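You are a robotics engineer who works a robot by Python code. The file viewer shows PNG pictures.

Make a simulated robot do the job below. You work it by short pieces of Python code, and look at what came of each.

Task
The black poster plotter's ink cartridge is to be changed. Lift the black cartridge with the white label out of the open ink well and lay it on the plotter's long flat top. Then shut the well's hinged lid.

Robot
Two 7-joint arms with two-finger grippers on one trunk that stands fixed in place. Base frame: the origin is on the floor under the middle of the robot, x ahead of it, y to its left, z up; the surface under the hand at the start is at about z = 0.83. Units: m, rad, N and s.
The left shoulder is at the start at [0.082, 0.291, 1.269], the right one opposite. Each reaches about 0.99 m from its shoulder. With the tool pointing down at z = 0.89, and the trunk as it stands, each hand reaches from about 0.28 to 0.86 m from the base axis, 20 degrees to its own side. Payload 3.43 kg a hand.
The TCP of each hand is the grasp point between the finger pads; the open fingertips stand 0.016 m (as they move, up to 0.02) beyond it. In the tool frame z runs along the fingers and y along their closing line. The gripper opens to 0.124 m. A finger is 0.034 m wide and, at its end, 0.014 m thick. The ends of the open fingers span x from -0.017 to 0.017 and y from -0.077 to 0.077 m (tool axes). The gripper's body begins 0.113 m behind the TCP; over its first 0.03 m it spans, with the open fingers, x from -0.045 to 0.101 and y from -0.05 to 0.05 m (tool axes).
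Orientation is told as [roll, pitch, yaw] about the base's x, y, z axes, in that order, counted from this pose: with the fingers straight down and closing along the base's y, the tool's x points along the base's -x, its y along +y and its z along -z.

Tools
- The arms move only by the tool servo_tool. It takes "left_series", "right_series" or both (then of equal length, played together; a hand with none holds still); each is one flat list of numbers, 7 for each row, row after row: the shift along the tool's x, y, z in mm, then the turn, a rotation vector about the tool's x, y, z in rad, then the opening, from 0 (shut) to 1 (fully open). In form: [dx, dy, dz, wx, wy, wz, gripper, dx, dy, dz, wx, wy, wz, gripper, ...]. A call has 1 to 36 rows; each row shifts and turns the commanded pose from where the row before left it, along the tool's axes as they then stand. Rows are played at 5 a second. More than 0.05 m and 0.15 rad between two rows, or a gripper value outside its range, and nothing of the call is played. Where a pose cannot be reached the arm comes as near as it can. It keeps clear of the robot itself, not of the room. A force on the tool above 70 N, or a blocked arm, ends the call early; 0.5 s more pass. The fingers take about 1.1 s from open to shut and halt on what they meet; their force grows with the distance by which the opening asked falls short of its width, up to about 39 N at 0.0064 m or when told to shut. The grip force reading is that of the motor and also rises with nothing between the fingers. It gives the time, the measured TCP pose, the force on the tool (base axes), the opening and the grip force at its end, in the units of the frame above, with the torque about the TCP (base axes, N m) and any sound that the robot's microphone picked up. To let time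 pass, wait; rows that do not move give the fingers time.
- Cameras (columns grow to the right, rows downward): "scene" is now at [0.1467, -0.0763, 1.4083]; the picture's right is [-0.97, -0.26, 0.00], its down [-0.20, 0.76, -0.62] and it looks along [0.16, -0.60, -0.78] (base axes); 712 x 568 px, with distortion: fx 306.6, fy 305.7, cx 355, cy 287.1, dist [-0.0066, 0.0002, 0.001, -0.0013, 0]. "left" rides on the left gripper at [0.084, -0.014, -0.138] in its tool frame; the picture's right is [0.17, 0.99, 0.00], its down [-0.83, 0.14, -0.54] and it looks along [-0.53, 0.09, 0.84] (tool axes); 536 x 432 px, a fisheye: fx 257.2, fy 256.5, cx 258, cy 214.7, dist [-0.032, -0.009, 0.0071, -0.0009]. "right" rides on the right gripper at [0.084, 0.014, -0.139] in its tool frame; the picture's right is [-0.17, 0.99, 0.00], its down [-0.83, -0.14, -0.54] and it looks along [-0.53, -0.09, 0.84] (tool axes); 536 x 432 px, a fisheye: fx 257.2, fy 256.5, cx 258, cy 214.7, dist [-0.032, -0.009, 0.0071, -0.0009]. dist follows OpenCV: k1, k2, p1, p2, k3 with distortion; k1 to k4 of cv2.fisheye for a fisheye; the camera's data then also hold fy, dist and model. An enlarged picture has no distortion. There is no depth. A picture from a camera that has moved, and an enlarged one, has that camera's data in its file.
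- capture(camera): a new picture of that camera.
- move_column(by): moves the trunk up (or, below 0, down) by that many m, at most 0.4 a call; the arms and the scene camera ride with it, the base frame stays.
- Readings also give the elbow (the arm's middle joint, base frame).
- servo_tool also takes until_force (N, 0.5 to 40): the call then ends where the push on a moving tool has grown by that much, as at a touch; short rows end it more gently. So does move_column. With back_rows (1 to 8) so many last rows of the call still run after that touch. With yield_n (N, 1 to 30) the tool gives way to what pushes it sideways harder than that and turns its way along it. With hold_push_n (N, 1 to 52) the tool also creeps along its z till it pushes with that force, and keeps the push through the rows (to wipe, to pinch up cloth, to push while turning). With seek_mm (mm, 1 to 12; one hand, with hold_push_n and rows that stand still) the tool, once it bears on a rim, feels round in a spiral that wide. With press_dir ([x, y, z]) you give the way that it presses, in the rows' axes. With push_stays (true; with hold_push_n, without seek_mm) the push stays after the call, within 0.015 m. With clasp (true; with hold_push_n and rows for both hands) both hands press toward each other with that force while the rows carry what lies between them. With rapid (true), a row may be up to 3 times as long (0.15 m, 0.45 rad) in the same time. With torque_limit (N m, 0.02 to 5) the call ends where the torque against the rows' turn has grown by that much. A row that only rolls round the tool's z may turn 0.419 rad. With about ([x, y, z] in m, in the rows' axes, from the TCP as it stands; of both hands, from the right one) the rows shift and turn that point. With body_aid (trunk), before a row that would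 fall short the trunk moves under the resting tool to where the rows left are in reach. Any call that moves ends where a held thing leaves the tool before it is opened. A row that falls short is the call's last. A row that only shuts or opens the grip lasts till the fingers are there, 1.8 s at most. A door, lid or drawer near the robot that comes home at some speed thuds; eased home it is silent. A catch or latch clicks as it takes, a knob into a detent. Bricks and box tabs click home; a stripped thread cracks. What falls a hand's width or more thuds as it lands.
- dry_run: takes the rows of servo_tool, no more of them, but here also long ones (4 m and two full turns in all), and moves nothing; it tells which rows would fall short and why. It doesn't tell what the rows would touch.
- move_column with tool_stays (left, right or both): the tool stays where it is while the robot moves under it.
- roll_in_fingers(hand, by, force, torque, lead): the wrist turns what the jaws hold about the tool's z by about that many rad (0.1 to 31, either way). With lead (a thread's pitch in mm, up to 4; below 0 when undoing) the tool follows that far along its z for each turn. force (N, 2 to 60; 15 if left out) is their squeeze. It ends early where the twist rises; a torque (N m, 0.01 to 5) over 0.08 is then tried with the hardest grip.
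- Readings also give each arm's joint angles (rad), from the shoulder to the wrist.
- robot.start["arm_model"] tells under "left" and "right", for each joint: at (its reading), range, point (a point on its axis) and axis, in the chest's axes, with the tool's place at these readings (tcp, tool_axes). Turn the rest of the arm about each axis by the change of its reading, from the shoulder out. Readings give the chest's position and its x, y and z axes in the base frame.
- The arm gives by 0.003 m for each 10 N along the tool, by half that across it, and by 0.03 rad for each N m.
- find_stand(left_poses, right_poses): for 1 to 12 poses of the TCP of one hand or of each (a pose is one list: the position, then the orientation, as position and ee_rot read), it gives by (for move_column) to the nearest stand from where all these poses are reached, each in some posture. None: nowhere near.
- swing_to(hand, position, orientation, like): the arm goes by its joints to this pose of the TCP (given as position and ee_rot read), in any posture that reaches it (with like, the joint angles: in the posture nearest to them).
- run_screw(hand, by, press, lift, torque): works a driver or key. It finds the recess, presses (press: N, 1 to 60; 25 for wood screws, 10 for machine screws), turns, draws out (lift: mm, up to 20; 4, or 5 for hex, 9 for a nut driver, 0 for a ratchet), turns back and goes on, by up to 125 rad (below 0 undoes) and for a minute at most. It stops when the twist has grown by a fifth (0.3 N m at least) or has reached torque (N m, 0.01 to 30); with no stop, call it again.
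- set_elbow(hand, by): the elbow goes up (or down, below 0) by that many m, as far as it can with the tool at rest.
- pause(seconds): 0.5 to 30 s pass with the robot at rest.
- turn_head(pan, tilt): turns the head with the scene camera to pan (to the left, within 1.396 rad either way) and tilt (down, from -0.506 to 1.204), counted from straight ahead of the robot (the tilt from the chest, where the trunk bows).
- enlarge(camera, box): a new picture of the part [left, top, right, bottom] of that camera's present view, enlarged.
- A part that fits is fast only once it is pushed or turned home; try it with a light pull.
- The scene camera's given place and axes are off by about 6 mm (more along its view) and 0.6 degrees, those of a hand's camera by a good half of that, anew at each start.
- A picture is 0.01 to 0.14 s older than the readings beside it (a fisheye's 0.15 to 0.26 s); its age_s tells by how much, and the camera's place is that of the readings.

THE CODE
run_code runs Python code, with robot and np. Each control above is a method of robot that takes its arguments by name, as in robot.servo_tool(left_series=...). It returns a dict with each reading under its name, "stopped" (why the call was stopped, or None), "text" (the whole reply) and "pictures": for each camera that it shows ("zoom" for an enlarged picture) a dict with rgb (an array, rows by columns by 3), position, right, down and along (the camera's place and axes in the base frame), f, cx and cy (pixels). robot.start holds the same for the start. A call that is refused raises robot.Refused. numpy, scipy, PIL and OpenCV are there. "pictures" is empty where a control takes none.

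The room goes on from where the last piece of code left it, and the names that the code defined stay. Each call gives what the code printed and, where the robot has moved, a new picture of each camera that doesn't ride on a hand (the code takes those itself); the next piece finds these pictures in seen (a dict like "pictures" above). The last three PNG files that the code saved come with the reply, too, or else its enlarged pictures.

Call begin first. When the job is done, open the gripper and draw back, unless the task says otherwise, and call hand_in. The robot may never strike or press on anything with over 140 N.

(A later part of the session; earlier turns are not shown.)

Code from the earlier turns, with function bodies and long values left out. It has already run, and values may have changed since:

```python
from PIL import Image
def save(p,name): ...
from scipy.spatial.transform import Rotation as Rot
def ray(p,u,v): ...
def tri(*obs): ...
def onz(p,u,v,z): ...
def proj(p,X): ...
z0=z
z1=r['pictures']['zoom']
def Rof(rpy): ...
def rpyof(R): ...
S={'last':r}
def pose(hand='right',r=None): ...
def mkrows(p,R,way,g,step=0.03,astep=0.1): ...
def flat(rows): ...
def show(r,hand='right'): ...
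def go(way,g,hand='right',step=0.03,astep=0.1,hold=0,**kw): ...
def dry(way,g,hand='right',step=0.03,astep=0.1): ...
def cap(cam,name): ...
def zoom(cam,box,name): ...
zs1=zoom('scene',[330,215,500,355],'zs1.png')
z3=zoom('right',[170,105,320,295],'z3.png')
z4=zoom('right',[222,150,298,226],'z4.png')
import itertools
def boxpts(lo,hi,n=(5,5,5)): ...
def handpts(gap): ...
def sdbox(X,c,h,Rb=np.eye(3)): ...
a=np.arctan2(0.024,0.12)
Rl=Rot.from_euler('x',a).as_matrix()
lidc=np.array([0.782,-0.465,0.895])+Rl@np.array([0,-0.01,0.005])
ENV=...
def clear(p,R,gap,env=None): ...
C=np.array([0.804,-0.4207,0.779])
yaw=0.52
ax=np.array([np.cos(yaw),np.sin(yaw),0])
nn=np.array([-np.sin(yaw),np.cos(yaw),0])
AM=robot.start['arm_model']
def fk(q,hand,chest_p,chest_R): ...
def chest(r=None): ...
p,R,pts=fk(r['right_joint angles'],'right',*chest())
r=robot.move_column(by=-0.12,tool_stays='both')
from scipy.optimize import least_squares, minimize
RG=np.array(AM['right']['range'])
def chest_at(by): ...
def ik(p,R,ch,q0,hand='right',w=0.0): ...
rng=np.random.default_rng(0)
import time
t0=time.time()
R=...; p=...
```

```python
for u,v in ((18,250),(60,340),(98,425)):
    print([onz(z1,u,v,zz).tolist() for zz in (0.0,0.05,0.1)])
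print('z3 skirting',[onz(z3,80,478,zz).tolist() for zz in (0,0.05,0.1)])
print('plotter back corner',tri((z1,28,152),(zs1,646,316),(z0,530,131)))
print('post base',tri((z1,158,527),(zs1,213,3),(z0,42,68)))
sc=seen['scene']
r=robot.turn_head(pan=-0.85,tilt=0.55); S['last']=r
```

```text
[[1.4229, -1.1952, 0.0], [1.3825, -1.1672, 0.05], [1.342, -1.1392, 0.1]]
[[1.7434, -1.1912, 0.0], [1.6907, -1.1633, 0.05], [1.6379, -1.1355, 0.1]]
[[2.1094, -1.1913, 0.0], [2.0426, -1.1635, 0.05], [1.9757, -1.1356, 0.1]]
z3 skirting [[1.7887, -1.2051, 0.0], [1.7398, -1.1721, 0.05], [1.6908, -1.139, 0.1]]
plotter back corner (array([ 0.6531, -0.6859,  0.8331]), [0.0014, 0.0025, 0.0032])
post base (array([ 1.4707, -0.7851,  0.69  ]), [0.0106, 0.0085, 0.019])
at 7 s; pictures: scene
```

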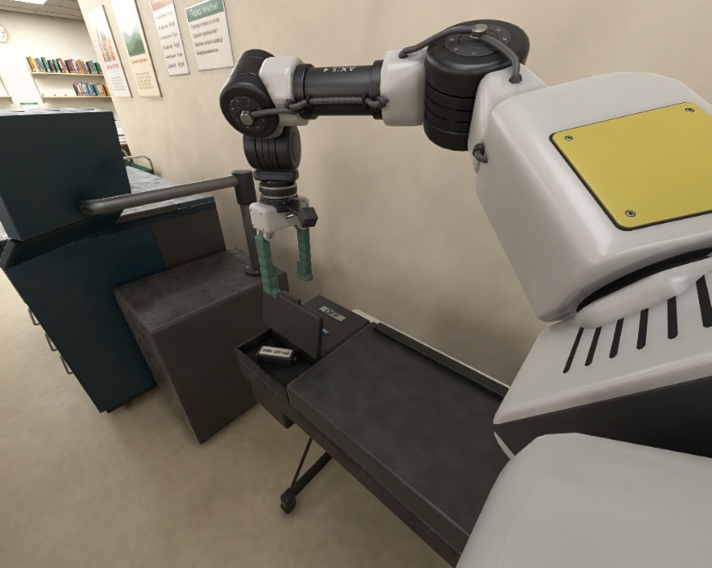

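```python
Rc=np.array([ax,nn,[0,0,1]]).T
ENV2=dict(ENV); ENV2['cart']=(C,np.array([0.053,0.020,0.018]),Rc)
def score(p,R,gap): return clear(p,R,gap,ENV2)
for phi in (0.25,0.35,0.45):
  for th in (-0.15,0,):
    for dy in (0,):
      R=Rof([-phi,th,yaw+dy])
      best=None
      for s in (0.01,0.015,0.02,0.025):
        for o in (-0.003,0,0.003,0.006):
          for gap in (0.054,0.060):
            p=C+ax*s+nn*o+np.array([0,0,0.015])
            c=score(p,R,gap)
            if best is None or c[0][0]>best[0][0][0]: best=(c[:4],s,o,gap)
      print(phi,th,dy,best)
t0=time.time()
for phi,th in ((0.35,0),(0.35,-0.1)):
  for by in (-0.12,-0.2,-0.27):
    R=Rof([-phi,th,yaw]); p=C+ax*0.018+np.array([0,0,0.014])
    res=[]
    for q0 in ([2.2,0.1,2.39,0.3,0.87,0.9,-2.8],[2.2,0.1,-2.4,0.3,-1.1,0.6,1.5],[2.2,0.18,-0.4,0.3,-0.9,-1.3,0.3],[2.2,0.1,-0.3,0.3,0.5,-1.5,-1.0],[2.2,0.3,-1.5,0.5,-1.1,-0.3,1.0],[2.2,0.1,1.5,0.5,1.1,0,-2.0]):
        q,e=ik(p,R,chest_at(by),np.array(q0)); res.append((round(float(e),4),q.round(2).tolist(),fk(q,'right',*chest_at(by))[2][3].round(2).tolist()))
    print(phi,th,by)
    for x in res: 
        if x[0]<0.01: print('    ',x)
```

```text
0.25 -0.15 0 ([(0.0015, 'f-', 'cart'), (0.0018, 'f-', 'lid'), (0.0022, 'f+', 'floor'), (0.0033, 'f+', 'front')], 0.02, 0.003, 0.054)
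0.25 0 0 ([(0.0032, 'f+', 'front'), (0.0038, 'f-', 'cart'), (0.0044, 'f+', 'floor'), (0.0045, 'f+', 'cart')], 0.02, 0.003, 0.054)
0.35 -0.15 0 ([(-0.0011, 'f+', 'floor'), (0.0009, 'f-', 'lid'), (0.0018, 'f+', 'cart'), (0.0034, 'f-', 'cart')], 0.01, 0.003, 0.054)
0.35 0 0 ([(0.0011, 'f+', 'floor'), (0.0018, 'f+', 'cart'), (0.0028, 'f-', 'lid'), (0.006, 'f-', 'cart')], 0.01, 0.003, 0.054)
0.45 -0.15 0 ([(-0.0041, 'f+', 'floor'), (-0.004, 'f+', 'cart'), (0.0014, 'f-', 'lid'), (0.0061, 'f-', 'cart')], 0.01, 0, 0.054)
0.45 0 0 ([(-0.0019, 'f+', 'floor'), (-0.001, 'f+', 'cart'), (0.0028, 'f+', 'front'), (0.004, 'f-', 'lid')], 0.01, 0.003, 0.054)
0.35 0 -0.12
     (0.0, [2.14, 0.04, 2.28, 0.24, 0.88, 0.83, -2.78], [0.46, -0.33, 1.12])
     (0.0, [1.93, 0.21, -0.52, 0.29, -0.87, -1.24, 0.35], [0.45, -0.35, 1.09])
     (0.0, [1.8, 0.02, -0.16, 0.4, 0.8, -1.35, -1.27], [0.44, -0.29, 1.05])
     (0.0, [2.02, 0.16, -0.66, 0.09, -0.87, -1.09, 0.37], [0.46, -0.33, 1.12])
     (0.0, [2.13, 0.04, 2.28, 0.23, 0.88, 0.84, -2.77], [0.46, -0.33, 1.12])
0.35 0 -0.2
     (0.0, [2.32, 0.04, 2.28, 0.27, 0.98, 0.88, -2.75], [0.46, -0.33, 1.09])
     (0.0, [2.09, 0.21, -0.43, 0.29, -0.97, -1.36, 0.39], [0.45, -0.36, 1.06])
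     (0.0, [1.99, 0.01, -0.21, 0.37, 0.94, -1.44, -1.4], [0.45, -0.29, 1.02])
     (0.0, [2.31, 0.05, 2.3, 0.23, 0.99, 0.91, -2.74], [0.46, -0.33, 1.09])
0.35 0 -0.27
     (0.0, [2.49, 0.04, 2.38, 0.31, 0.96, 0.99, -2.82], [0.45, -0.33, 1.07])
     (0.0, [2.25, 0.2, -0.35, 0.25, -0.98, -1.46, 0.35], [0.45, -0.35, 1.03])
     (0.0, [2.14, 0.03, -0.3, 0.37, 0.94, -1.56, -1.4], [0.45, -0.29, 0.99])
     (0.0, [2.33, 0.17, -0.48, 0.09, -0.97, -1.32, 0.35], [0.45, -0.34, 1.06])
     (0.0, [2.48, 0.05, 2.39, 0.27, 0.98, 1.02, -2.8], [0.45, -0.33, 1.06])
0.35 -0.1 -0.12
     (0.0, [2.1, -0.06, 1.6, 0.32, 1.15, 0.18, -2.37], [0.46, -0.3, 1.13])
     (0.0, [2.23, 0.18, -2.37, 0.52, -1.02, 0.33, 1.61], [0.46, -0.34, 1.15])
     (0.0, [1.94, 0.28, -0.76, 0.38, -1.12, -0.99, 0.71], [0.45, -0.38, 1.09])
     (0.0, [1.68, 0.04, -0.12, 0.65, 0.87, -1.39, -1.34], [0.43, -0.3, 1.0])
     (0.0, [2.13, 0.12, -2.05, 0.22, -1.17, 0.16, 1.29], [0.46, -0.31, 1.12])
     (0.0, [2.1, -0.05, 1.59, 0.32, 1.15, 0.17, -2.37], [0.46, -0.3, 1.13])
0.35 -0.1 -0.2
     (0.0, [2.28, -0.06, 1.62, 0.34, 1.24, 0.22, -2.4], [0.46, -0.3, 1.1])
     (0.0, [2.32, 0.14, -2.09, 0.27, -1.26, 0.2, 1.29], [0.46, -0.32, 1.1])
     (0.0, [2.11, 0.27, -0.65, 0.36, -1.23, -1.1, 0.72], [0.45, -0.37, 1.06])
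     (0.0, [1.89, 0.03, -0.18, 0.58, 1.07, -1.47, -1.52], [0.44, -0.3, 0.98])
     (0.0, [2.31, 0.12, -2.08, 0.22, -1.26, 0.21, 1.26], [0.46, -0.31, 1.09])
     (0.0, [2.28, -0.04, 1.59, 0.29, 1.25, 0.2, -2.36], [0.46, -0.31, 1.1])
0.35 -0.1 -0.27
     (0.0, [2.46, 0.03, 1.89, 0.22, 1.27, 0.51, -2.45], [0.45, -0.33, 1.07])
     (0.0, [2.47, 0.08, -2.39, 0.23, -1.26, 0.51, 1.35], [0.45, -0.3, 1.06])
     (0.0, [2.23, 0.25, -0.43, 0.35, -1.24, -1.32, 0.63], [0.45, -0.37, 1.02])
     (0.0, [2.08, 0.03, -0.23, 0.5, 1.15, -1.53, -1.6], [0.45, -0.3, 0.97])
     (0.0, [2.38, 0.19, -0.85, 0.09, -1.25, -0.92, 0.7], [0.45, -0.34, 1.07])
     (0.0, [2.46, 0.02, 1.88, 0.23, 1.26, 0.5, -2.45], [0.45, -0.33, 1.07])
at 7 s; pictures: none, as the robot has not moved
```

```python
Rg=Rof([-0.3,-0.03,yaw]); pg=C+ax*0.017+nn*0.003+np.array([0,0,0.016])
path=[(pg,Rg),(pg-0.05*Rg[:,2],Rg),(pg-0.12*Rg[:,2],Rg),(pg-0.2*Rg[:,2],Rg),([0.75,-0.40,0.92],Rof([-0.3,-0.03,0.3])),([0.65,-0.42,0.92],Rof([-0.3,-0.03,0.3])),([0.55,-0.47,0.86],Rof([-0.3,-0.03,0.3])),([0.62,-0.38,1.1],Rof([-0.3,-0.03,0.3]))]
for by in (-0.1,-0.2):
  for q0 in ([2.23,0.18,-2.37,0.52,-1.02,0.33,1.61],[2.14,0.04,2.28,0.24,0.88,0.83,-2.78],[1.8,0.02,-0.16,0.4,0.8,-1.35,-1.27],[1.93,0.21,-0.52,0.29,-0.87,-1.24,0.35]):
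    q=np.array(q0); print(by,q0)
    for p_,R_ in path:
        q,_=ik(np.array(p_),R_,chest_at(by),q,w=0.01)
        q,e=ik(np.array(p_),R_,chest_at(by),q,w=0.001)
        print('     ',round(float(e),4),q.round(2),fk(q,'right',*chest_at(by))[2][3].round(2))
```

```text
-0.1 [2.23, 0.18, -2.37, 0.52, -1.02, 0.33, 1.61]
      0.008 [ 2.12  0.08 -2.52  0.29 -1.03  0.56  1.56] [ 0.46 -0.3   1.13]
      0.0 [ 2.21  0.08 -2.47  0.34 -1.14  0.55  1.51] [ 0.46 -0.3   1.17]
      0.0 [ 2.39  0.16 -2.35  0.61 -1.24  0.42  1.55] [ 0.46 -0.33  1.24]
      0.0 [ 2.52  0.16 -2.31  0.7  -1.35  0.44  1.55] [ 0.45 -0.33  1.29]
      0.0 [ 2.47  0.3  -2.25  0.89 -1.33  0.28  1.84] [ 0.44 -0.38  1.27]
      0.0 [ 2.6   0.59 -2.19  1.5  -1.36  0.1   2.11] [ 0.39 -0.48  1.3 ]
      0.0 [ 2.6   0.85 -2.25  1.88 -1.32 -0.09  2.23] [ 0.33 -0.56  1.28]
      0.0379 [ 2.92  0.43 -2.31  1.46 -1.42  0.44  2.09] [ 0.36 -0.43  1.41]
-0.1 [2.14, 0.04, 2.28, 0.24, 0.88, 0.83, -2.78]
      0.0 [ 2.1   0.06  2.31  0.25  0.88  0.79 -2.79] [ 0.46 -0.34  1.13]
      0.0 [ 2.14  0.09  2.15  0.08  1.16  0.75 -2.5 ] [ 0.46 -0.35  1.15]
      0.0007 [ 2.24  0.02  1.7   0.08  1.42  0.36 -2.24] [ 0.46 -0.33  1.2 ]
      0.0 [ 2.39 -0.24  1.72  0.64  1.41  0.36 -2.54] [ 0.45 -0.23  1.26]
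      0.0 [ 2.29 -0.31  1.68  0.9   1.33  0.29 -2.51] [ 0.45 -0.2   1.22]
      0.0346 [ 2.54 -0.35  2.08  1.39  1.01  0.47 -2.95] [ 0.43 -0.18  1.3 ]
      0.0657 [ 2.11 -0.35  1.5   1.53  1.42  0.01 -2.95] [ 0.45 -0.19  1.16]
      0.0403 [ 2.92 -0.35  2.21  1.4   1.1   0.81 -2.95] [ 0.36 -0.18  1.42]
-0.1 [1.8, 0.02, -0.16, 0.4, 0.8, -1.35, -1.27]
      0.0 [ 1.75  0.02 -0.09  0.43  0.79 -1.34 -1.28] [ 0.44 -0.3   1.05]
      0.0 [ 1.76  0.03 -0.23  0.56  0.98 -1.52 -1.42] [ 0.44 -0.3   1.05]
      0.0 [ 1.8   0.1  -0.51  0.7   1.14 -1.84 -1.48] [ 0.45 -0.32  1.07]
      0.0103 [ 2.03  0.02 -0.65  0.39  1.42 -1.96 -1.76] [ 0.46 -0.28  1.15]
      0.0228 [ 1.9   0.1  -0.67  0.46  1.42 -1.96 -1.55] [ 0.46 -0.31  1.1 ]
      0.1018 [ 2.04  0.03 -0.53  0.08  1.42 -1.85 -1.67] [ 0.46 -0.29  1.16]
      0.1664 [ 1.93  0.15 -0.44  0.08  1.42 -1.81 -1.77] [ 0.46 -0.33  1.11]
      0.1528 [ 2.29 -0.   -0.64  0.08  1.24 -1.96 -1.54] [ 0.46 -0.27  1.25]
-0.1 [1.93, 0.21, -0.52, 0.29, -0.87, -1.24, 0.35]
      0.0 [ 1.89  0.22 -0.49  0.27 -0.88 -1.2   0.34] [ 0.45 -0.36  1.1 ]
      0.0 [ 1.92  0.23 -0.44  0.36 -1.13 -1.3   0.57] [ 0.45 -0.37  1.12]
      0.0 [ 2.03  0.21 -0.37  0.34 -1.42 -1.4   0.81] [ 0.46 -0.36  1.15]
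      0.0102 [ 2.05  0.1   0.18  0.39 -1.42 -1.96  0.71] [ 0.46 -0.34  1.16]
      0.0227 [ 1.92  0.15  0.17  0.46 -1.42 -1.96  0.89] [ 0.45 -0.35  1.12]
      0.1017 [ 2.1   0.23  0.02  0.08 -1.42 -1.85  0.92] [ 0.45 -0.38  1.18]
      0.1663 [ 1.97  0.35  0.03  0.08 -1.42 -1.81  0.82] [ 0.44 -0.42  1.14]
      0.1528 [ 2.34  0.17  0.08  0.08 -1.24 -1.96  0.75] [ 0.45 -0.36  1.27]
-0.2 [2.23, 0.18, -2.37, 0.52, -1.02, 0.33, 1.61]
      0.0082 [ 2.36  0.09 -2.52  0.33 -1.15  0.61  1.48] [ 0.46 -0.31  1.1 ]
      0.0036 [ 2.43  0.07 -2.52  0.35 -1.24  0.63  1.45] [ 0.46 -0.3   1.13]
      0.0017 [ 2.55  0.05 -2.52  0.39 -1.35  0.67  1.4 ] [ 0.45 -0.29  1.17]
      0.0064 [ 2.7   0.05 -2.52  0.52 -1.42  0.7   1.42] [ 0.43 -0.29  1.23]
      0.0 [ 2.69  0.22 -2.37  0.79 -1.4   0.47  1.74] [ 0.43 -0.35  1.23]
      0.0 [ 2.88  0.53 -2.27  1.45 -1.4   0.27  2.05] [ 0.37 -0.46  1.27]
      0.0 [ 2.92  0.82 -2.3   1.88 -1.38  0.08  2.21] [ 0.31 -0.56  1.25]
      0.1249 [ 2.92  0.19 -2.52  0.9  -1.42  0.73  1.75] [ 0.39 -0.34  1.3 ]
-0.2 [2.14, 0.04, 2.28, 0.24, 0.88, 0.83, -2.78]
      0.0 [ 2.33  0.06  2.31  0.27  1.02  0.86 -2.74] [ 0.46 -0.34  1.1 ]
      0.0 [ 2.39  0.05  2.21  0.23  1.21  0.82 -2.57] [ 0.46 -0.34  1.12]
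      0.0 [ 2.49  0.03  2.18  0.23  1.36  0.84 -2.45] [ 0.45 -0.33  1.16]
      0.0 [ 2.64 -0.02  2.29  0.35  1.4   0.97 -2.48] [ 0.44 -0.31  1.22]
      0.0 [ 2.63 -0.25  1.99  0.89  1.24  0.62 -2.6 ] [ 0.43 -0.23  1.21]
      0.0267 [ 2.78 -0.35  2.07  1.38  1.08  0.59 -2.95] [ 0.41 -0.19  1.26]
      0.07 [ 2.45 -0.35  1.6   1.5   1.42  0.26 -2.95] [ 0.44 -0.19  1.16]
      0.055 [ 2.92 -0.35  1.92  1.17  1.42  0.75 -2.72] [ 0.38 -0.19  1.31]
-0.2 [1.8, 0.02, -0.16, 0.4, 0.8, -1.35, -1.27]
      0.0 [ 1.95  0.05 -0.22  0.48  0.9  -1.53 -1.37] [ 0.45 -0.3   1.  ]
      0.0 [ 1.98  0.06 -0.37  0.54  1.05 -1.71 -1.47] [ 0.45 -0.3   1.01]
      0.0 [ 2.08  0.09 -0.62  0.54  1.22 -1.96 -1.59] [ 0.46 -0.31  1.05]
      0.0001 [ 2.36 -0.06 -0.49  0.11  1.42 -1.82 -1.85] [ 0.45 -0.25  1.16]
      0.0203 [ 2.28 -0.03 -0.44  0.08  1.42 -1.74 -1.66] [ 0.46 -0.27  1.13]
      0.1015 [ 2.25  0.05 -0.64  0.08  1.42 -1.96 -1.72] [ 0.46 -0.29  1.11]
      0.1725 [ 2.14  0.18 -0.6   0.08  1.42 -1.96 -1.82] [ 0.46 -0.34  1.07]
      0.149 [ 2.55  0.02 -0.54  0.08  0.73 -1.96 -1.12] [ 0.44 -0.28  1.23]
-0.2 [1.93, 0.21, -0.52, 0.29, -0.87, -1.24, 0.35]
      0.0 [ 2.11  0.22 -0.41  0.25 -1.02 -1.32  0.41] [ 0.45 -0.36  1.06]
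      0.0 [ 2.19  0.21 -0.38  0.23 -1.21 -1.38  0.57] [ 0.45 -0.36  1.09]
      0.0 [ 2.33  0.17 -0.35  0.13 -1.36 -1.45  0.7 ] [ 0.45 -0.35  1.15]
      0.0 [ 2.43  0.13 -0.06  0.08 -1.41 -1.76  0.73] [ 0.45 -0.34  1.19]
      0.0202 [ 2.34  0.18 -0.1   0.08 -1.42 -1.74  0.93] [ 0.45 -0.36  1.15]
      0.1014 [ 2.3   0.23  0.12  0.08 -1.42 -1.96  0.88] [ 0.45 -0.38  1.14]
      0.1724 [ 2.18  0.36  0.16  0.08 -1.42 -1.96  0.78] [ 0.43 -0.43  1.09]
      0.1489 [ 2.59  0.14 -0.05  0.08 -0.73 -1.96  0.24] [ 0.43 -0.34  1.24]
at 7 s; pictures: none, as the robot has not moved
```

```python
pt=np.array([0.62,-0.33,1.10]); rp=[-0.25,-0.1,0.4]
q,e=ik(pt,Rof(rp),chest(),np.array([2.6,0.5,-2.2,1.3,-1.35,0.3,2.0]),w=0.003); print(q.round(2),e)
qc=np.array(S['last']['right_joint angles'])
for t in np.linspace(0,1,9):
    p_,R_,pts=fk(qc+(q-qc)*t,'right',*chest()); print(round(t,2),p_.round(2),pts[3].round(2),pts[5].round(2))
try:
    r=robot.swing_to(hand='right',position=pt.tolist(),orientation=rp,like=q.tolist()); S['last']=r; show(r)
except robot.Refused as e: print('refused',e)
```

```text
[ 2.74  0.55 -2.1   1.72 -1.41  0.25  2.24] 3.531310965291277e-05
0.0 [ 0.65 -0.39  1.11] [ 0.37 -0.48  1.43] [ 0.64 -0.4   1.36]
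0.12 [ 0.58 -0.6   1.19] [ 0.25 -0.56  1.47] [ 0.55 -0.58  1.43]
0.25 [ 0.48 -0.71  1.16] [ 0.15 -0.63  1.43] [ 0.43 -0.71  1.4 ]
0.38 [ 0.43 -0.72  1.06] [ 0.09 -0.67  1.35] [ 0.37 -0.76  1.3 ]
0.5 [ 0.45 -0.63  0.97] [ 0.12 -0.68  1.25] [ 0.41 -0.72  1.19]
0.62 [ 0.51 -0.49  0.94] [ 0.2  -0.66  1.21] [ 0.49 -0.62  1.15]
0.75 [ 0.56 -0.37  0.96] [ 0.3  -0.61  1.23] [ 0.56 -0.48  1.18]
0.88 [ 0.59 -0.31  1.01] [ 0.37 -0.55  1.32] [ 0.59 -0.36  1.25]
1.0 [ 0.62 -0.33  1.1 ] [ 0.37 -0.47  1.45] [ 0.57 -0.28  1.34]
stopped None | t 17.9 pos [0.6204, -0.3295, 1.1005] rot [-0.248, -0.101, 0.4] F [-0.1, 0.1, -0.3] T [-0.02, 0.0, 0.0] gap 0.0619 gf 0.0
   q [2.773, 0.539, -2.15, 1.737, -1.37, 0.272, 2.255] elbow [0.3643, -0.4638, 1.4549]
at 18 s; pictures: scene
```

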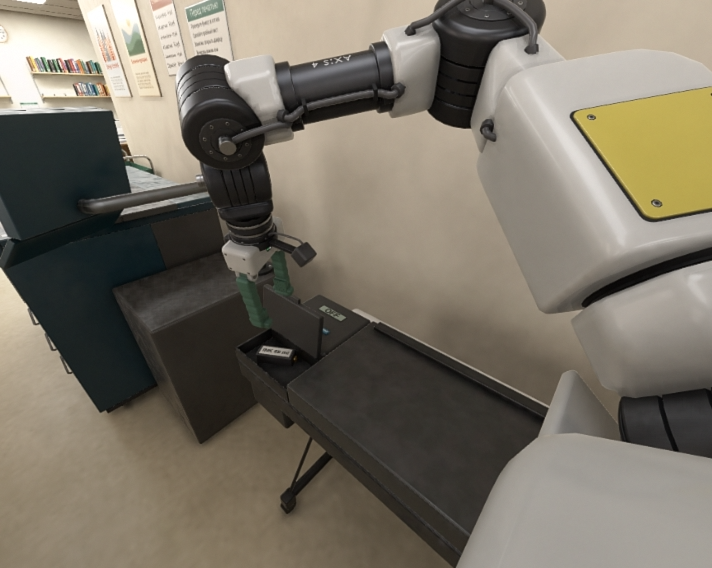

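```python
Rg=Rof([-0.35,-0.08,yaw]); pg=C+ax*0.016+nn*0.003+np.array([0,0,0.017])
ppre=pg-0.19*Rg[:,2]; print(pg,ppre,clear(ppre,Rg,0.062)[:3])
way=[(ppre+np.array([-0.03,0,0.02]),Rg)]
dry(way,0.5)
r=go(way,0.5)
r=robot.move_column(by=-0.10,tool_stays='both'); S['last']=r; print(r['text'])
r=robot.turn_head(pan=-0.5,tilt=0.55); S['last']=r
dry([(ppre,Rg),(pg,Rg)],0.5)
p4=cap('right','r4.png')
```

```text
[ 0.81639447 -0.41014646  0.796     ] [ 0.77164452 -0.36069465  0.97390998] [(0.0673, 'f-', 'lid'), (0.124, 'f+', 'lid'), (0.1398, 'f+', 'front')]
6 every row is in reach
stopped None | t 19.7 pos [0.7403, -0.3614, 0.9945] rot [-0.356, -0.073, 0.518] F [0.7, 0.2, -0.2] T [-0.02, -0.07, 0.02] gap 0.0619 gf 0.0
   q [2.496, 0.363, -2.285, 1.267, -1.192, 0.159, 1.932] elbow [0.4311, -0.4038, 1.3779]
   >> right joints allow a turn about the tool's z of: [1.222, -5.061]
time: 21.8
left_position: [0.3962, 0.37, 1.2044]
left_ee_rot: [0.001, 0.002, 0.0]
left_force: [0.5, -0.2, -0.3]
left_torque: [-0.02, 0.02, 0.03]
left_finger_gap: 0.124
left_finger_force: 0.0
left_joint angles: [0.623, 2.532, 0.569, 2.044, -1.379, 1.063, 2.456]
left_elbow: [0.1254, 0.4962, 1.4902]
right_position: [0.7423, -0.3629, 0.9939]
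right_ee_rot: [-0.356, -0.08, 0.517]
right_force: [0.3, -0.5, 0.1]
right_torque: [-0.02, 0.01, -0.02]
right_finger_gap: 0.0619
right_finger_force: 0.1
right_joint angles: [2.737, 0.382, -2.244, 1.306, -1.319, 0.243, 1.887]
right_elbow: [0.422, -0.4115, 1.3375]
trunk travel left (down, up): [-0.311, 0.28]
chest position: [0.0828, 0.0003, 1.1718]
chest axes: [[0.8179, 0.0, -0.5754], [0.0, 1.0, 0.0], [0.5754, 0.0, 0.8179]]
head pan, tilt: [-0.85, 0.55]
9 every row is in reach
at 23 s; pictures: scene, r4.png
```

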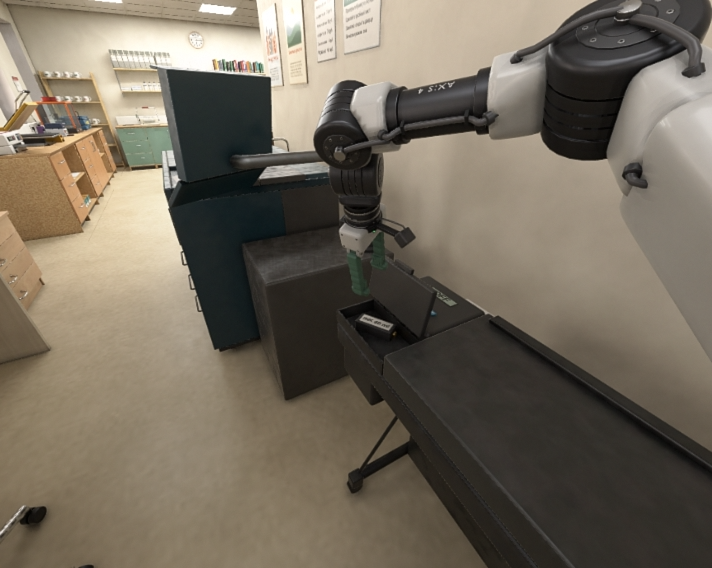

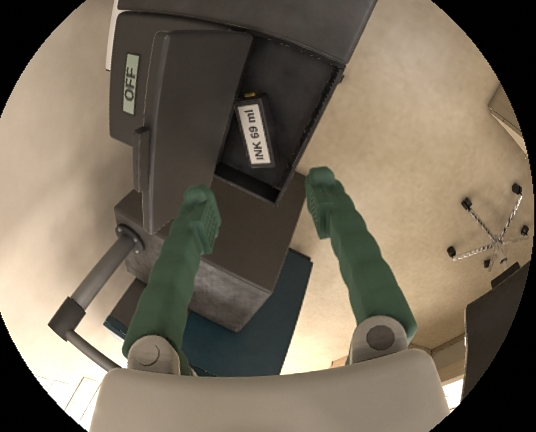

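```python
z5=zoom('right',[200,20,360,215],'z5.png')
p1=pg-0.11*Rg[:,2]
print(clear(p1,Rg,0.062)[:4])
r=go([(ppre,Rg),(p1,Rg)],0.5,step=0.02,hold=2)
p5=cap('right','r5.png')
z6=zoom('right',[180,10,370,240],'z6.png')
```

```text
[(0.0322, 'f-', 'lid'), (0.0645, 'f+', 'front'), (0.0764, 'f-', 'back'), (0.078, 'cam', 'lid')]
stopped None | t 24.8 pos [0.791, -0.3789, 0.8997] rot [-0.345, -0.081, 0.524] F [0.4, 0.2, 0.8] T [0.06, -0.06, 0.01] gap 0.0619 gf 0.1
   q [2.52, 0.328, -2.276, 1.049, -1.19, 0.209, 1.778] elbow [0.4547, -0.3926, 1.2603]
   >> right joints allow a turn about the tool's z of: [1.396, -4.887]
at 25 s; pictures: scene, z5.png, r5.png, z6.png
```

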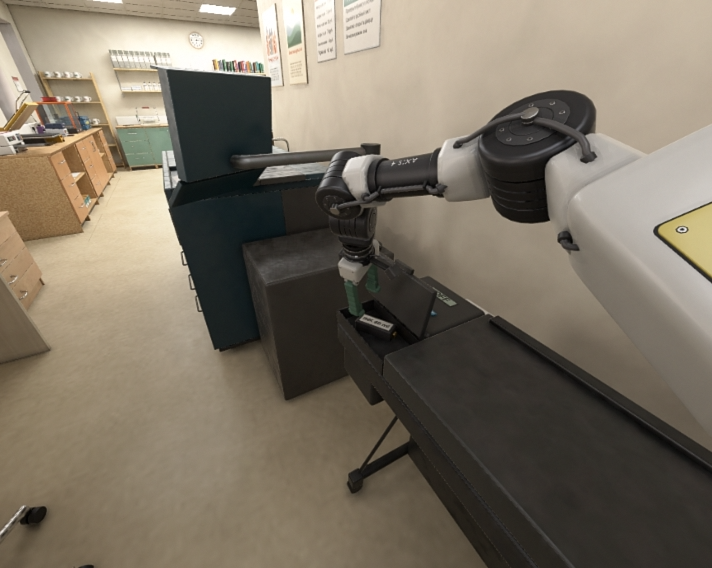

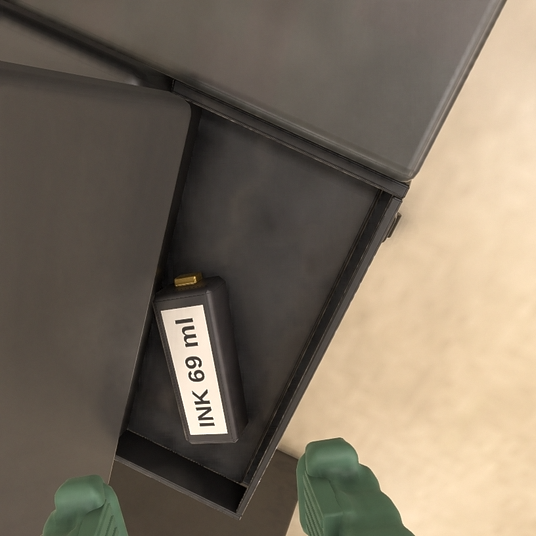

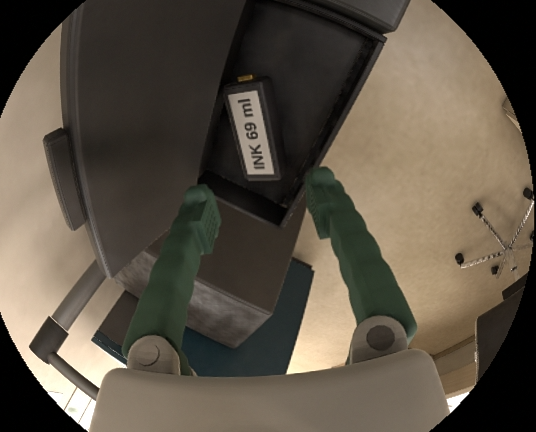

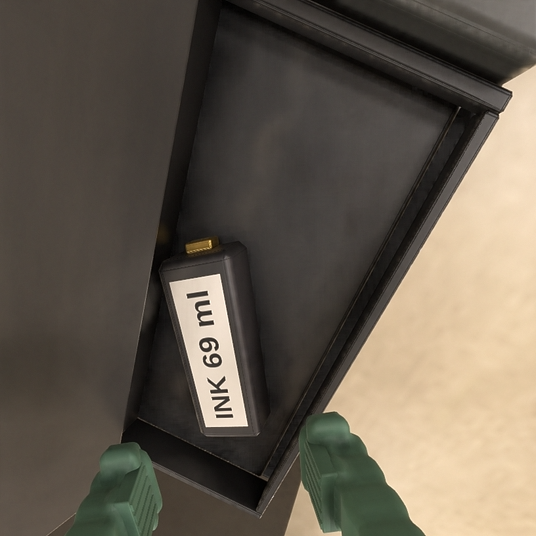

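```python
L={'TL':[(z6,206,427),(z5,191,435),(z4,294,436),(z1,385,263)],
'TR':[(z6,169,282),(z5,161,311),(z4,96,234),(z1,334,207)],
'BR':[(z6,220,274),(z5,203,305),(z4,175,170),(z1,355,187)],
'BL':[(z6,248,426),(z5,227,433),(z4,371,383),(z1,408,243)]}
LP={}
for k,o in L.items():
    print(k,tri(*o),tri(*o[:3]),onz(*o[0],0.797)); LP[k]=tri(*o)[0]
print(np.mean(list(LP.values()),0))
print('rim far',tri((z6,260,517),(z5,239,519),(z3,404,347),(z1,452,294)))
print('rim near',tri((z6,512,94),(z5,409,185),(z3,374,67)))
print('floor far front',tri((z6,262,479),(z5,243,484),(z4,455,479)))
for u,v in ((195,5),(156,243),(124,425)): print('lid edge',onz(z6,u,v,0.835),onz(z6,u,v,0.83))
for u,v in ((190,110),(155,285),(113,460)): print('lid edge z5',onz(z5,u,v,0.835),onz(z5,u,v,0.83))
from PIL import ImageDraw
def drawbox(d,p,c,h,Rb,col,k=1):
    V=[c+Rb@(h*np.array(s)) for s in itertools.product((-1,1),repeat=3)]
    for i in range(8):
        for j in range(i+1,8):
            if bin(i^j).count('1')==1:
                pts=[tuple(proj(p,V[i]+(V[j]-V[i])*t)*k) for t in np.linspace(0,1,12)]
                d.line(pts,fill=col)
def overlay(p,name,env,k=2):
    im=Image.fromarray(p['rgb']); im=im.point(lambda x:255*(x/255)**0.6).resize((im.width*k,im.height*k),Image.BICUBIC); d=ImageDraw.Draw(im)
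    for e,col in (('lid','red'),('front','yellow'),('cart','cyan')): drawbox(d,p,*env[e],col,k)
    im.save(name)
overlay(p5,'o5.png',ENV2)
overlay(z6,'o6.png',ENV2)
```

```text
TL (array([ 0.85  , -0.4102,  0.7957]), [0.0016, 0.0016, 0.0006, 0.0025]) (array([ 0.8609, -0.4121,  0.7785]), [0.0003, 0.0003, 0.0002]) [ 0.8471 -0.4095  0.797 ]
TR (array([ 0.767 , -0.4523,  0.8072]), [0.0014, 0.0014, 0.0019, 0.0011]) (array([ 0.7711, -0.455 ,  0.7971]), [0.0012, 0.0009, 0.0017]) [ 0.7699 -0.4551  0.797 ]
BR (array([ 0.7569, -0.4301,  0.7957]), [0.0015, 0.0013, 0.001, 0.0021]) (array([ 0.7551, -0.4289,  0.7991]), [0.0009, 0.0008, 0.0015]) [ 0.7549 -0.4293  0.797 ]
BL (array([ 0.8438, -0.3855,  0.7809]), [0.0011, 0.0008, 0.0006, 0.0014]) (array([ 0.848 , -0.3855,  0.7737]), [0.0005, 0.0007, 0.0007]) [ 0.8318 -0.384   0.797 ]
[ 0.804425 -0.419525  0.794875]
rim far (array([ 0.9049, -0.3477,  0.7944]), [0.0009, 0.0004, 0.0004, 0.0015])
rim near (array([ 0.6609, -0.3494,  0.8226]), [0.0015, 0.0036, 0.0023])
floor far front (array([ 0.9024, -0.359 ,  0.7537]), [0.002, 0.002, 0.0035])
lid edge [ 0.6731 -0.4511  0.835 ] [ 0.6729 -0.4532  0.83  ]
lid edge [ 0.7418 -0.4504  0.835 ] [ 0.7434 -0.4525  0.83  ]
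lid edge [ 0.8436 -0.4506  0.835 ] [ 0.8481 -0.4527  0.83  ]
lid edge z5 [ 0.6642 -0.4511  0.835 ] [ 0.6649 -0.4528  0.83  ]
lid edge z5 [ 0.7417 -0.4491  0.835 ] [ 0.7437 -0.4508  0.83  ]
lid edge z5 [ 0.8714 -0.4511  0.835 ] [ 0.8758 -0.4528  0.83  ]
at 25 s; pictures: o5.png, o6.png
```

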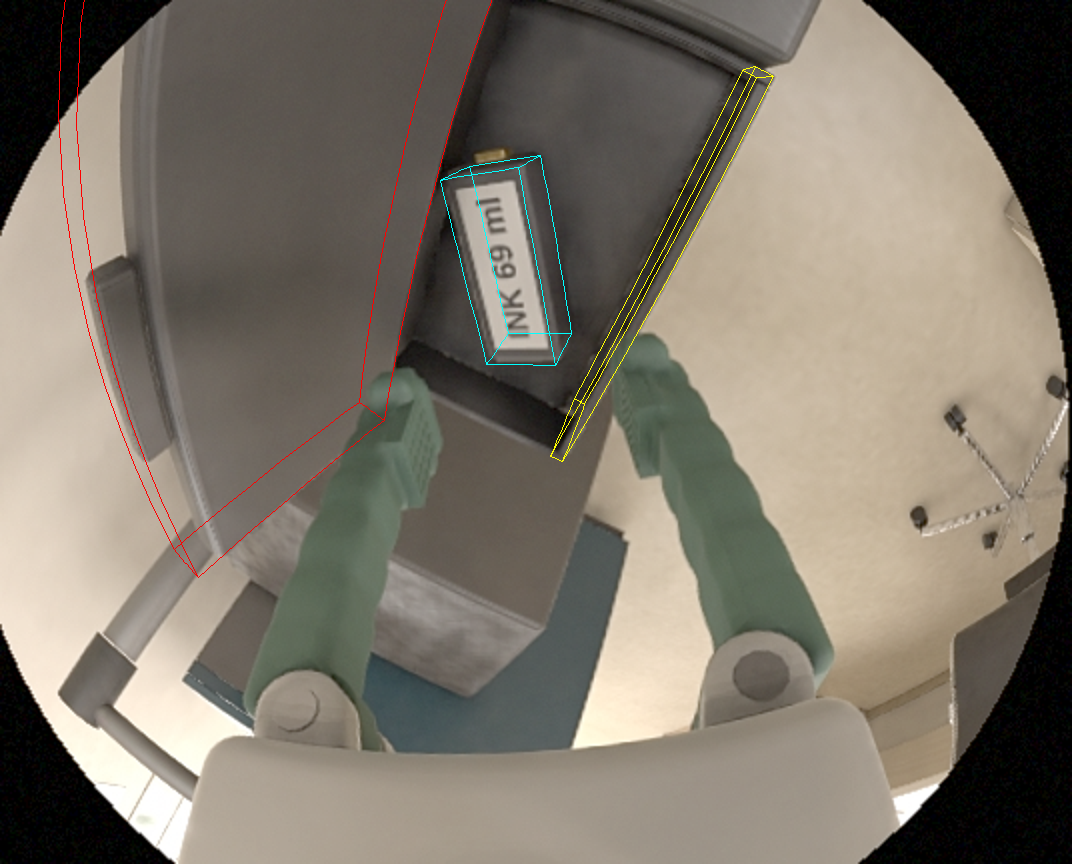

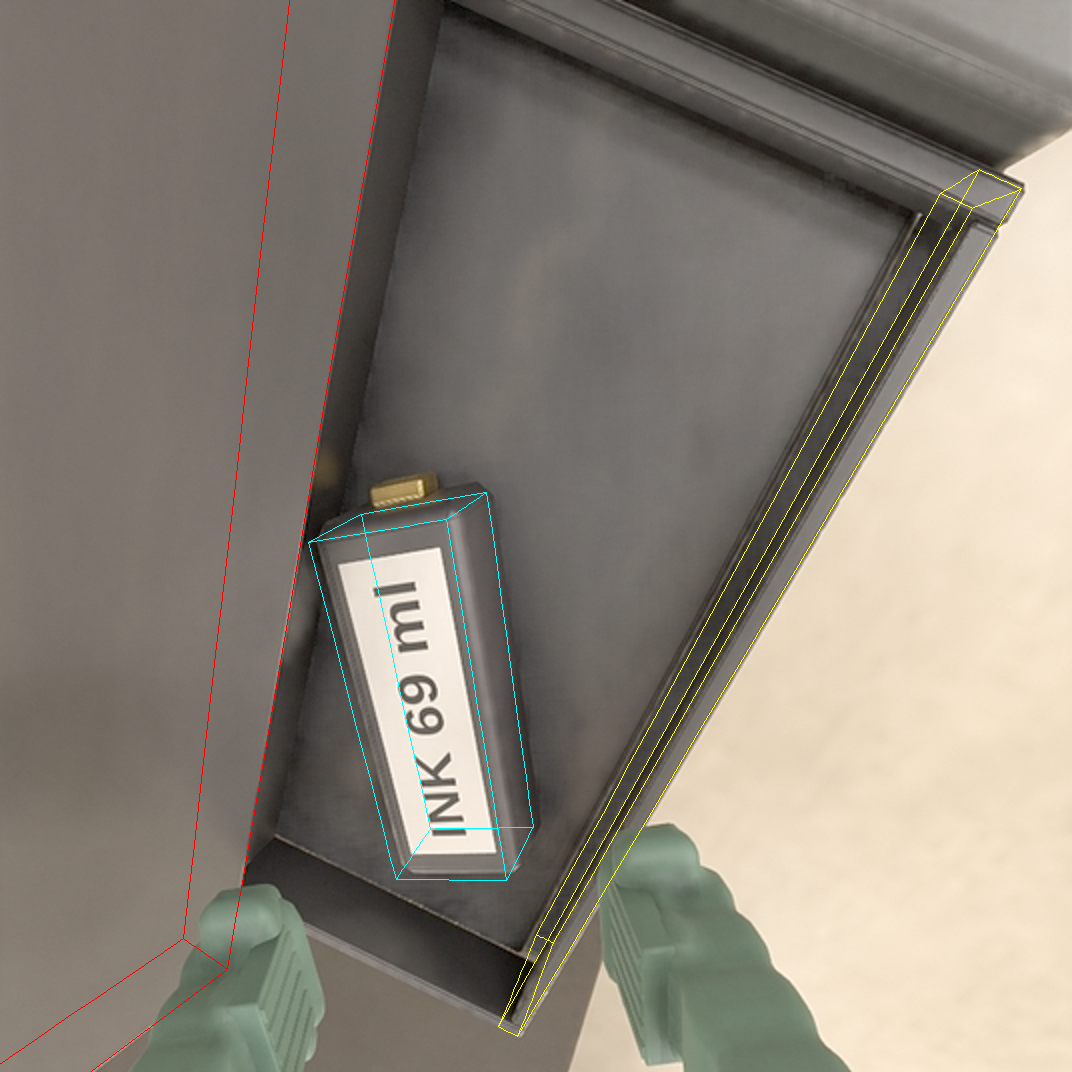

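```python
C=np.array([0.803,-0.420,0.776])
ENV2['cart']=(C,np.array([0.053,0.0195,0.019]),Rc)
ENV2['floor']=(np.array([0.78,-0.41,0.737]),np.array([0.12,0.06,0.02]),np.eye(3))
ENV['floor']=ENV2['floor']
out=[]
for phi in (0.27,0.33):
 for th in (-0.08,-0.03):
  R=Rof([-phi,th,yaw]); best=None
  for s in (0.010,0.014,0.018,0.022):
    for o in (0.002,0.004,0.006):
      for gap in (0.054,0.058):
        p=C+ax*s+nn*o+np.array([0,0,0.016])
        c=sorted(sum([score(p-d*R[:,2],R,gap)[:5] for d in (0,0.012,0.025)],[]))
        cc=[]
        for x in c:
            if x[1:] not in [y[1:] for y in cc]: cc.append(x)
        if best is None or cc[0][0]>best[0][0][0]: best=(cc[:5],s,o,gap,p)
  print(phi,th,best); dry([(best[4]-0.06*R[:,2],R),(best[4],R)],0.45)
```

```text
0.27 -0.08 ([(0.0026, 'f-', 'lid'), (0.0035, 'f+', 'cart'), (0.0035, 'f+', 'front'), (0.0037, 'f-', 'cart'), (0.0045, 'f+', 'floor')], 0.018, 0.002, 0.054, array([ 0.81762698, -0.40932052,  0.792     ]))
4 every row is in reach
0.27 -0.03 ([(0.0029, 'f+', 'front'), (0.0035, 'f-', 'lid'), (0.0037, 'f-', 'cart'), (0.0053, 'f+', 'floor'), (0.0055, 'f+', 'cart')], 0.014, 0.004, 0.054, array([ 0.81316195, -0.4095724 ,  0.792     ]))
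5 every row is in reach
0.33 -0.08 ([(0.0023, 'f-', 'lid'), (0.0025, 'f+', 'floor'), (0.0039, 'f+', 'cart'), (0.0039, 'f+', 'front'), (0.0042, 'f-', 'cart')], 0.01, 0.004, 0.054, array([ 0.80969067, -0.41155992,  0.792     ]))
4 every row is in reach
0.33 -0.03 ([(0.0022, 'f-', 'lid'), (0.0032, 'f+', 'floor'), (0.0037, 'f+', 'front'), (0.0039, 'f+', 'cart'), (0.0043, 'f-', 'cart')], 0.01, 0.004, 0.054, array([ 0.80969067, -0.41155992,  0.792     ]))
5 every row is in reach
at 25 s; pictures: scene
```

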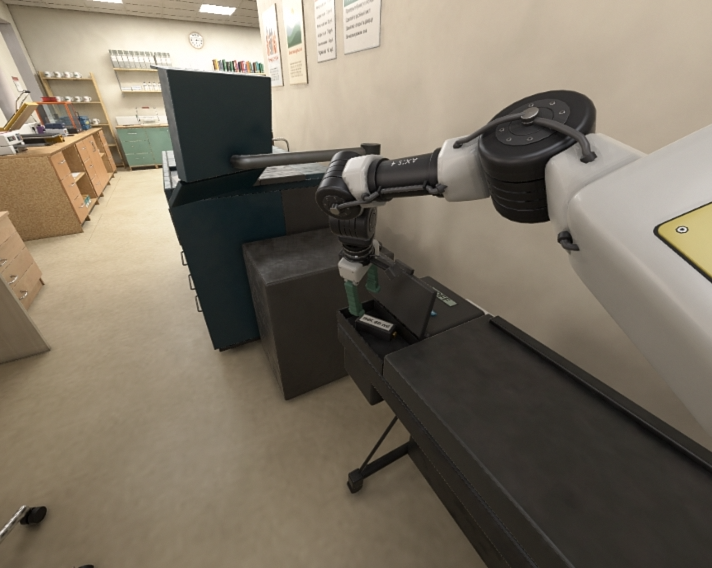

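```python
Rg=Rof([-0.27,-0.03,yaw]); pg=np.array([0.8145,-0.409,0.792]); G=0.055/0.124
for d in (0.1,0.08,0.06,0.045,0.03,0.015,0): print(d,score(pg-d*Rg[:,2],Rg,0.055)[:3])
r=go([(pg-0.10*Rg[:,2],Rg)],G,step=0.02,hold=2)
r=go([(pg-0.045*Rg[:,2],Rg)],G,step=0.01,until_force=4)
print('target',pg-0.045*Rg[:,2])
p6=cap('right','r6.png'); overlay(p6,'o6.png',ENV2)
zs3=zoom('scene',[320,250,440,370],'zs3.png')
```

```text
0.1 [(0.0269, 'f-', 'lid'), (0.059, 'f+', 'front'), (0.0628, 'f-', 'back')]
0.08 [(0.0188, 'f-', 'lid'), (0.04, 'f+', 'front'), (0.0454, 'f-', 'back')]
0.06 [(0.0108, 'f-', 'lid'), (0.021, 'f+', 'front'), (0.031, 'f-', 'back')]
0.045 [(0.0067, 'f-', 'lid'), (0.0076, 'f+', 'front'), (0.0228, 'f+', 'cart')]
0.03 [(0.0036, 'f-', 'lid'), (0.005, 'f+', 'front'), (0.0138, 'f+', 'cart')]
0.015 [(0.0031, 'f+', 'front'), (0.0037, 'f-', 'lid'), (0.0042, 'f-', 'cart')]
0 [(0.0029, 'f+', 'front'), (0.0038, 'f-', 'lid'), (0.0039, 'f-', 'cart')]
stopped None | t 25.9 pos [0.7994, -0.388, 0.8883] rot [-0.269, -0.027, 0.517] F [0.0, 0.0, -0.6] T [-0.02, 0.03, -0.03] gap 0.0549 gf 0.0
   q [2.456, 0.251, -2.33, 0.803, -1.216, 0.391, 1.628] elbow [0.4729, -0.3647, 1.2415]
   >> right joints allow a turn about the tool's z of: [1.571, -4.712]
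stopped None | t 28.5 pos [0.8069, -0.4006, 0.8353] rot [-0.275, -0.032, 0.519] F [-0.1, 0.1, -0.2] T [0.0, -0.01, 0.02] gap 0.0549 gf 0.2
   q [2.337, 0.25, -2.279, 0.696, -1.185, 0.326, 1.574] elbow [0.4785, -0.3629, 1.1965]
   >> right joints allow a turn about the tool's z of: [1.745, -4.712]
target [ 0.80740705 -0.39923003  0.83535018]
at 29 s; pictures: scene, r6.png, o6.png, zs3.png
```

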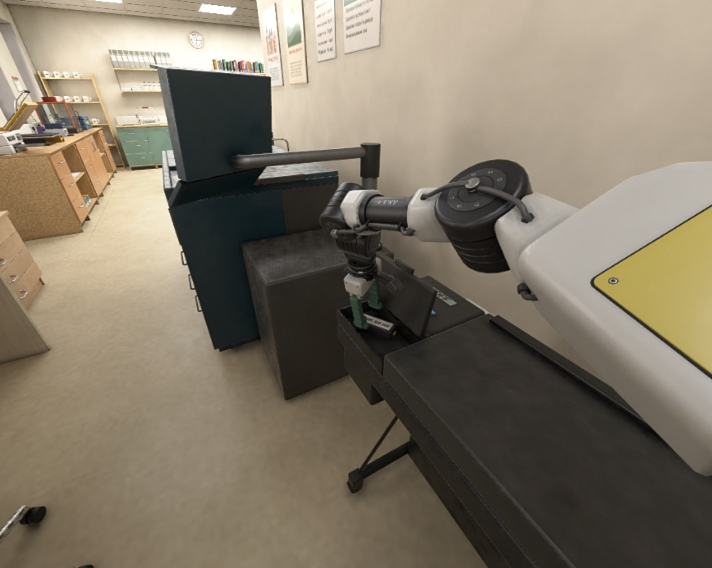

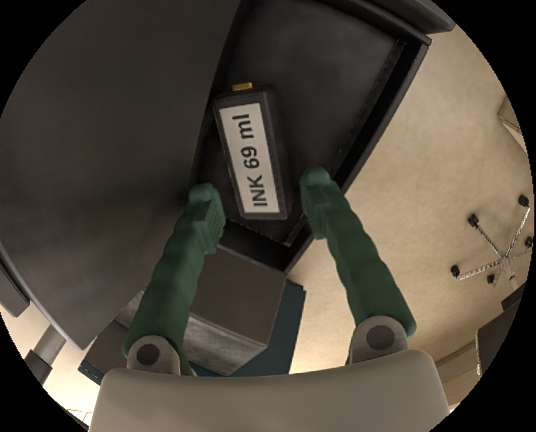

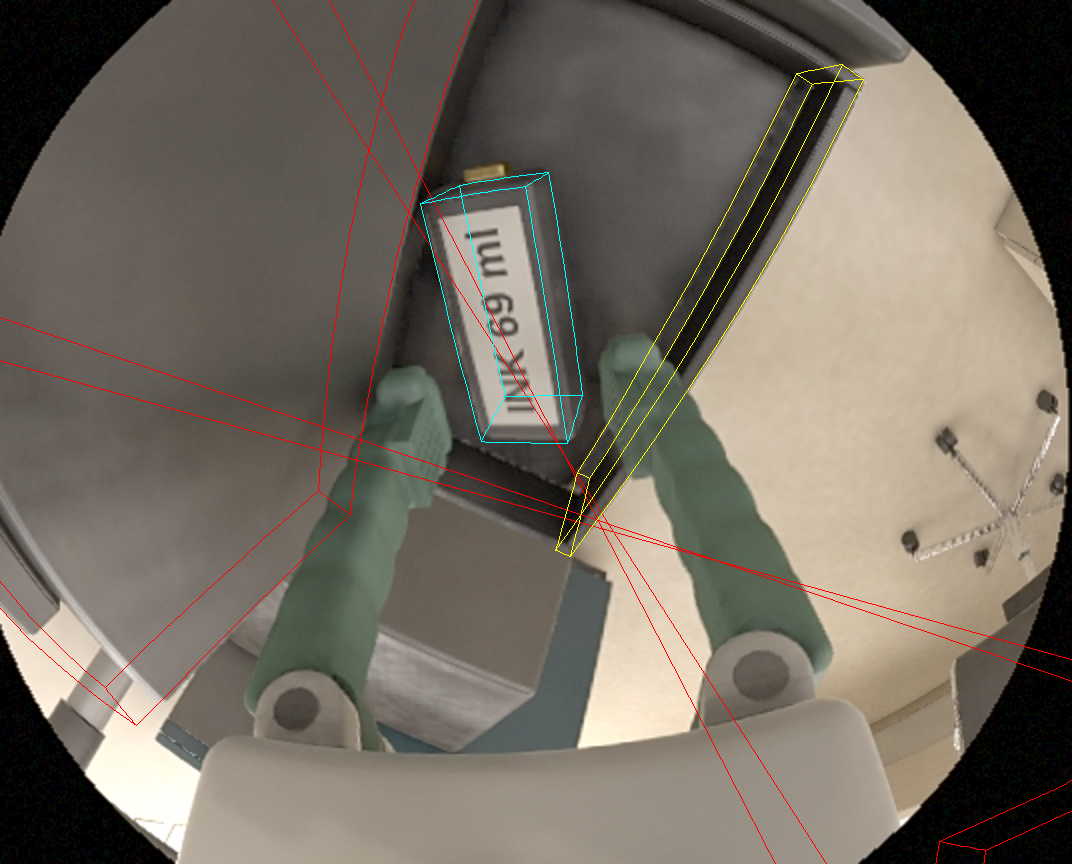

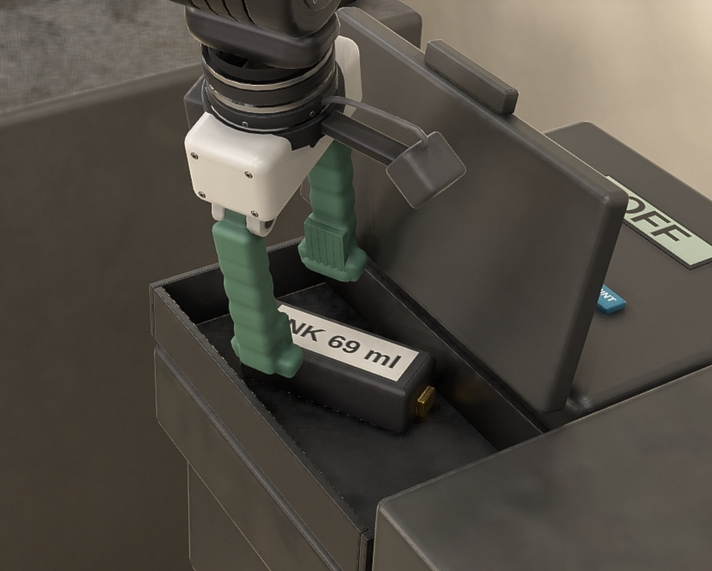

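```python
r=go([(pg-0.035*Rg[:,2],Rg),(pg,Rg)],G,step=0.006,until_force=4)
print('target',pg)
p7=cap('right','r7.png')
zs3=zoom('scene',[320,250,440,370],'zs3.png')
```

```text
stopped None | t 30.8 pos [0.815, -0.4084, 0.7917] rot [-0.267, -0.026, 0.52] F [0.3, -0.6, -0.3] T [-0.04, 0.05, -0.01] gap 0.0549 gf 0.0
   q [2.215, 0.176, -2.313, 0.464, -1.154, 0.396, 1.487] elbow [0.4848, -0.3327, 1.1474]
   >> right joints allow a turn about the tool's z of: [1.745, -4.712]
target [ 0.8145 -0.409   0.792 ]
at 31 s; pictures: scene, r7.png, zs3.png
```

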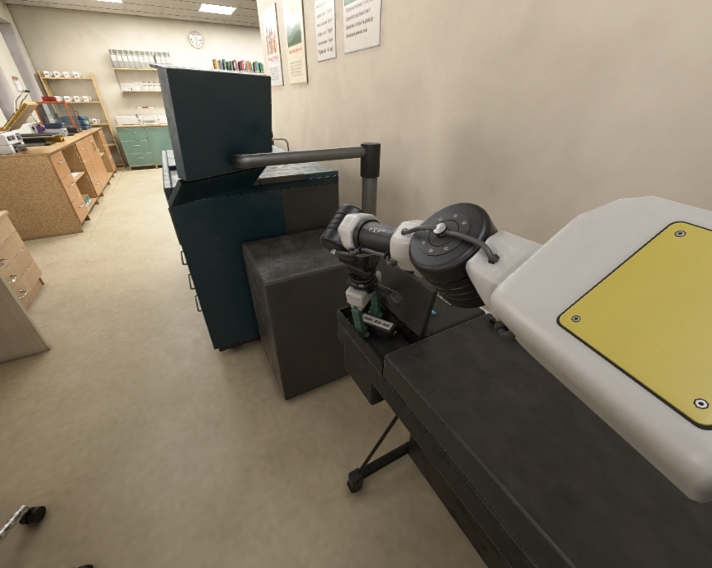

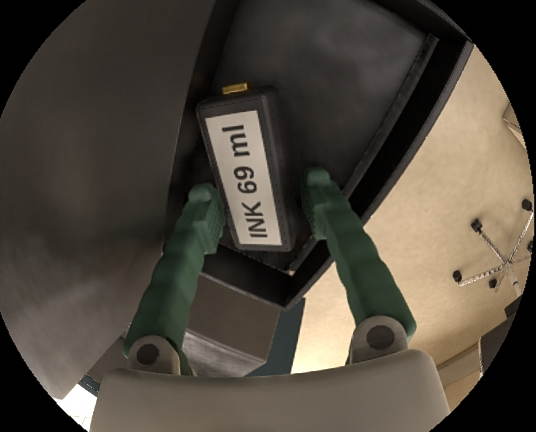

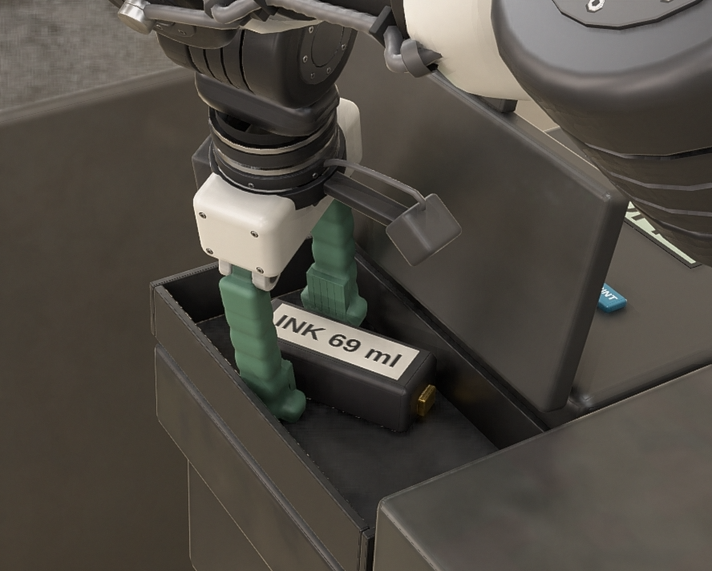

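```python
r=robot.servo_tool(right_series=[0,0,2,0,0,0,G],until_force=4); S['last']=r; show(r)
rows=[[0]*6+[g/0.124] for g in (0.050,0.046,0.042,0.038,0.034,0.034,0.034)]
r=robot.servo_tool(right_series=flat(rows)); S['last']=r; show(r)
p8=cap('right','r8.png')
zs3=zoom('scene',[335,280,415,360],'zs3.png')
```

```text
stopped None | t 31.2 pos [0.8149, -0.4084, 0.7901] rot [-0.266, -0.028, 0.52] F [-0.4, -0.8, 0.2] T [0.02, -0.01, -0.01] gap 0.0549 gf 0.0
   q [2.213, 0.176, -2.313, 0.464, -1.152, 0.394, 1.487] elbow [0.4817, -0.3383, 1.1482]
   >> right joints allow a turn about the tool's z of: [1.745, -4.712]
stopped None | t 33.4 pos [0.8146, -0.4083, 0.7905] rot [-0.267, -0.026, 0.52] F [-0.2, -0.8, -0.2] T [0.03, 0.03, 0.0] gap 0.0464 gf 36.8
   q [2.213, 0.176, -2.311, 0.464, -1.152, 0.398, 1.485] elbow [0.4817, -0.3383, 1.1482]
   >> right joints allow a turn about the tool's z of: [1.745, -4.712]
at 33 s; pictures: scene, r8.png, zs3.png
```

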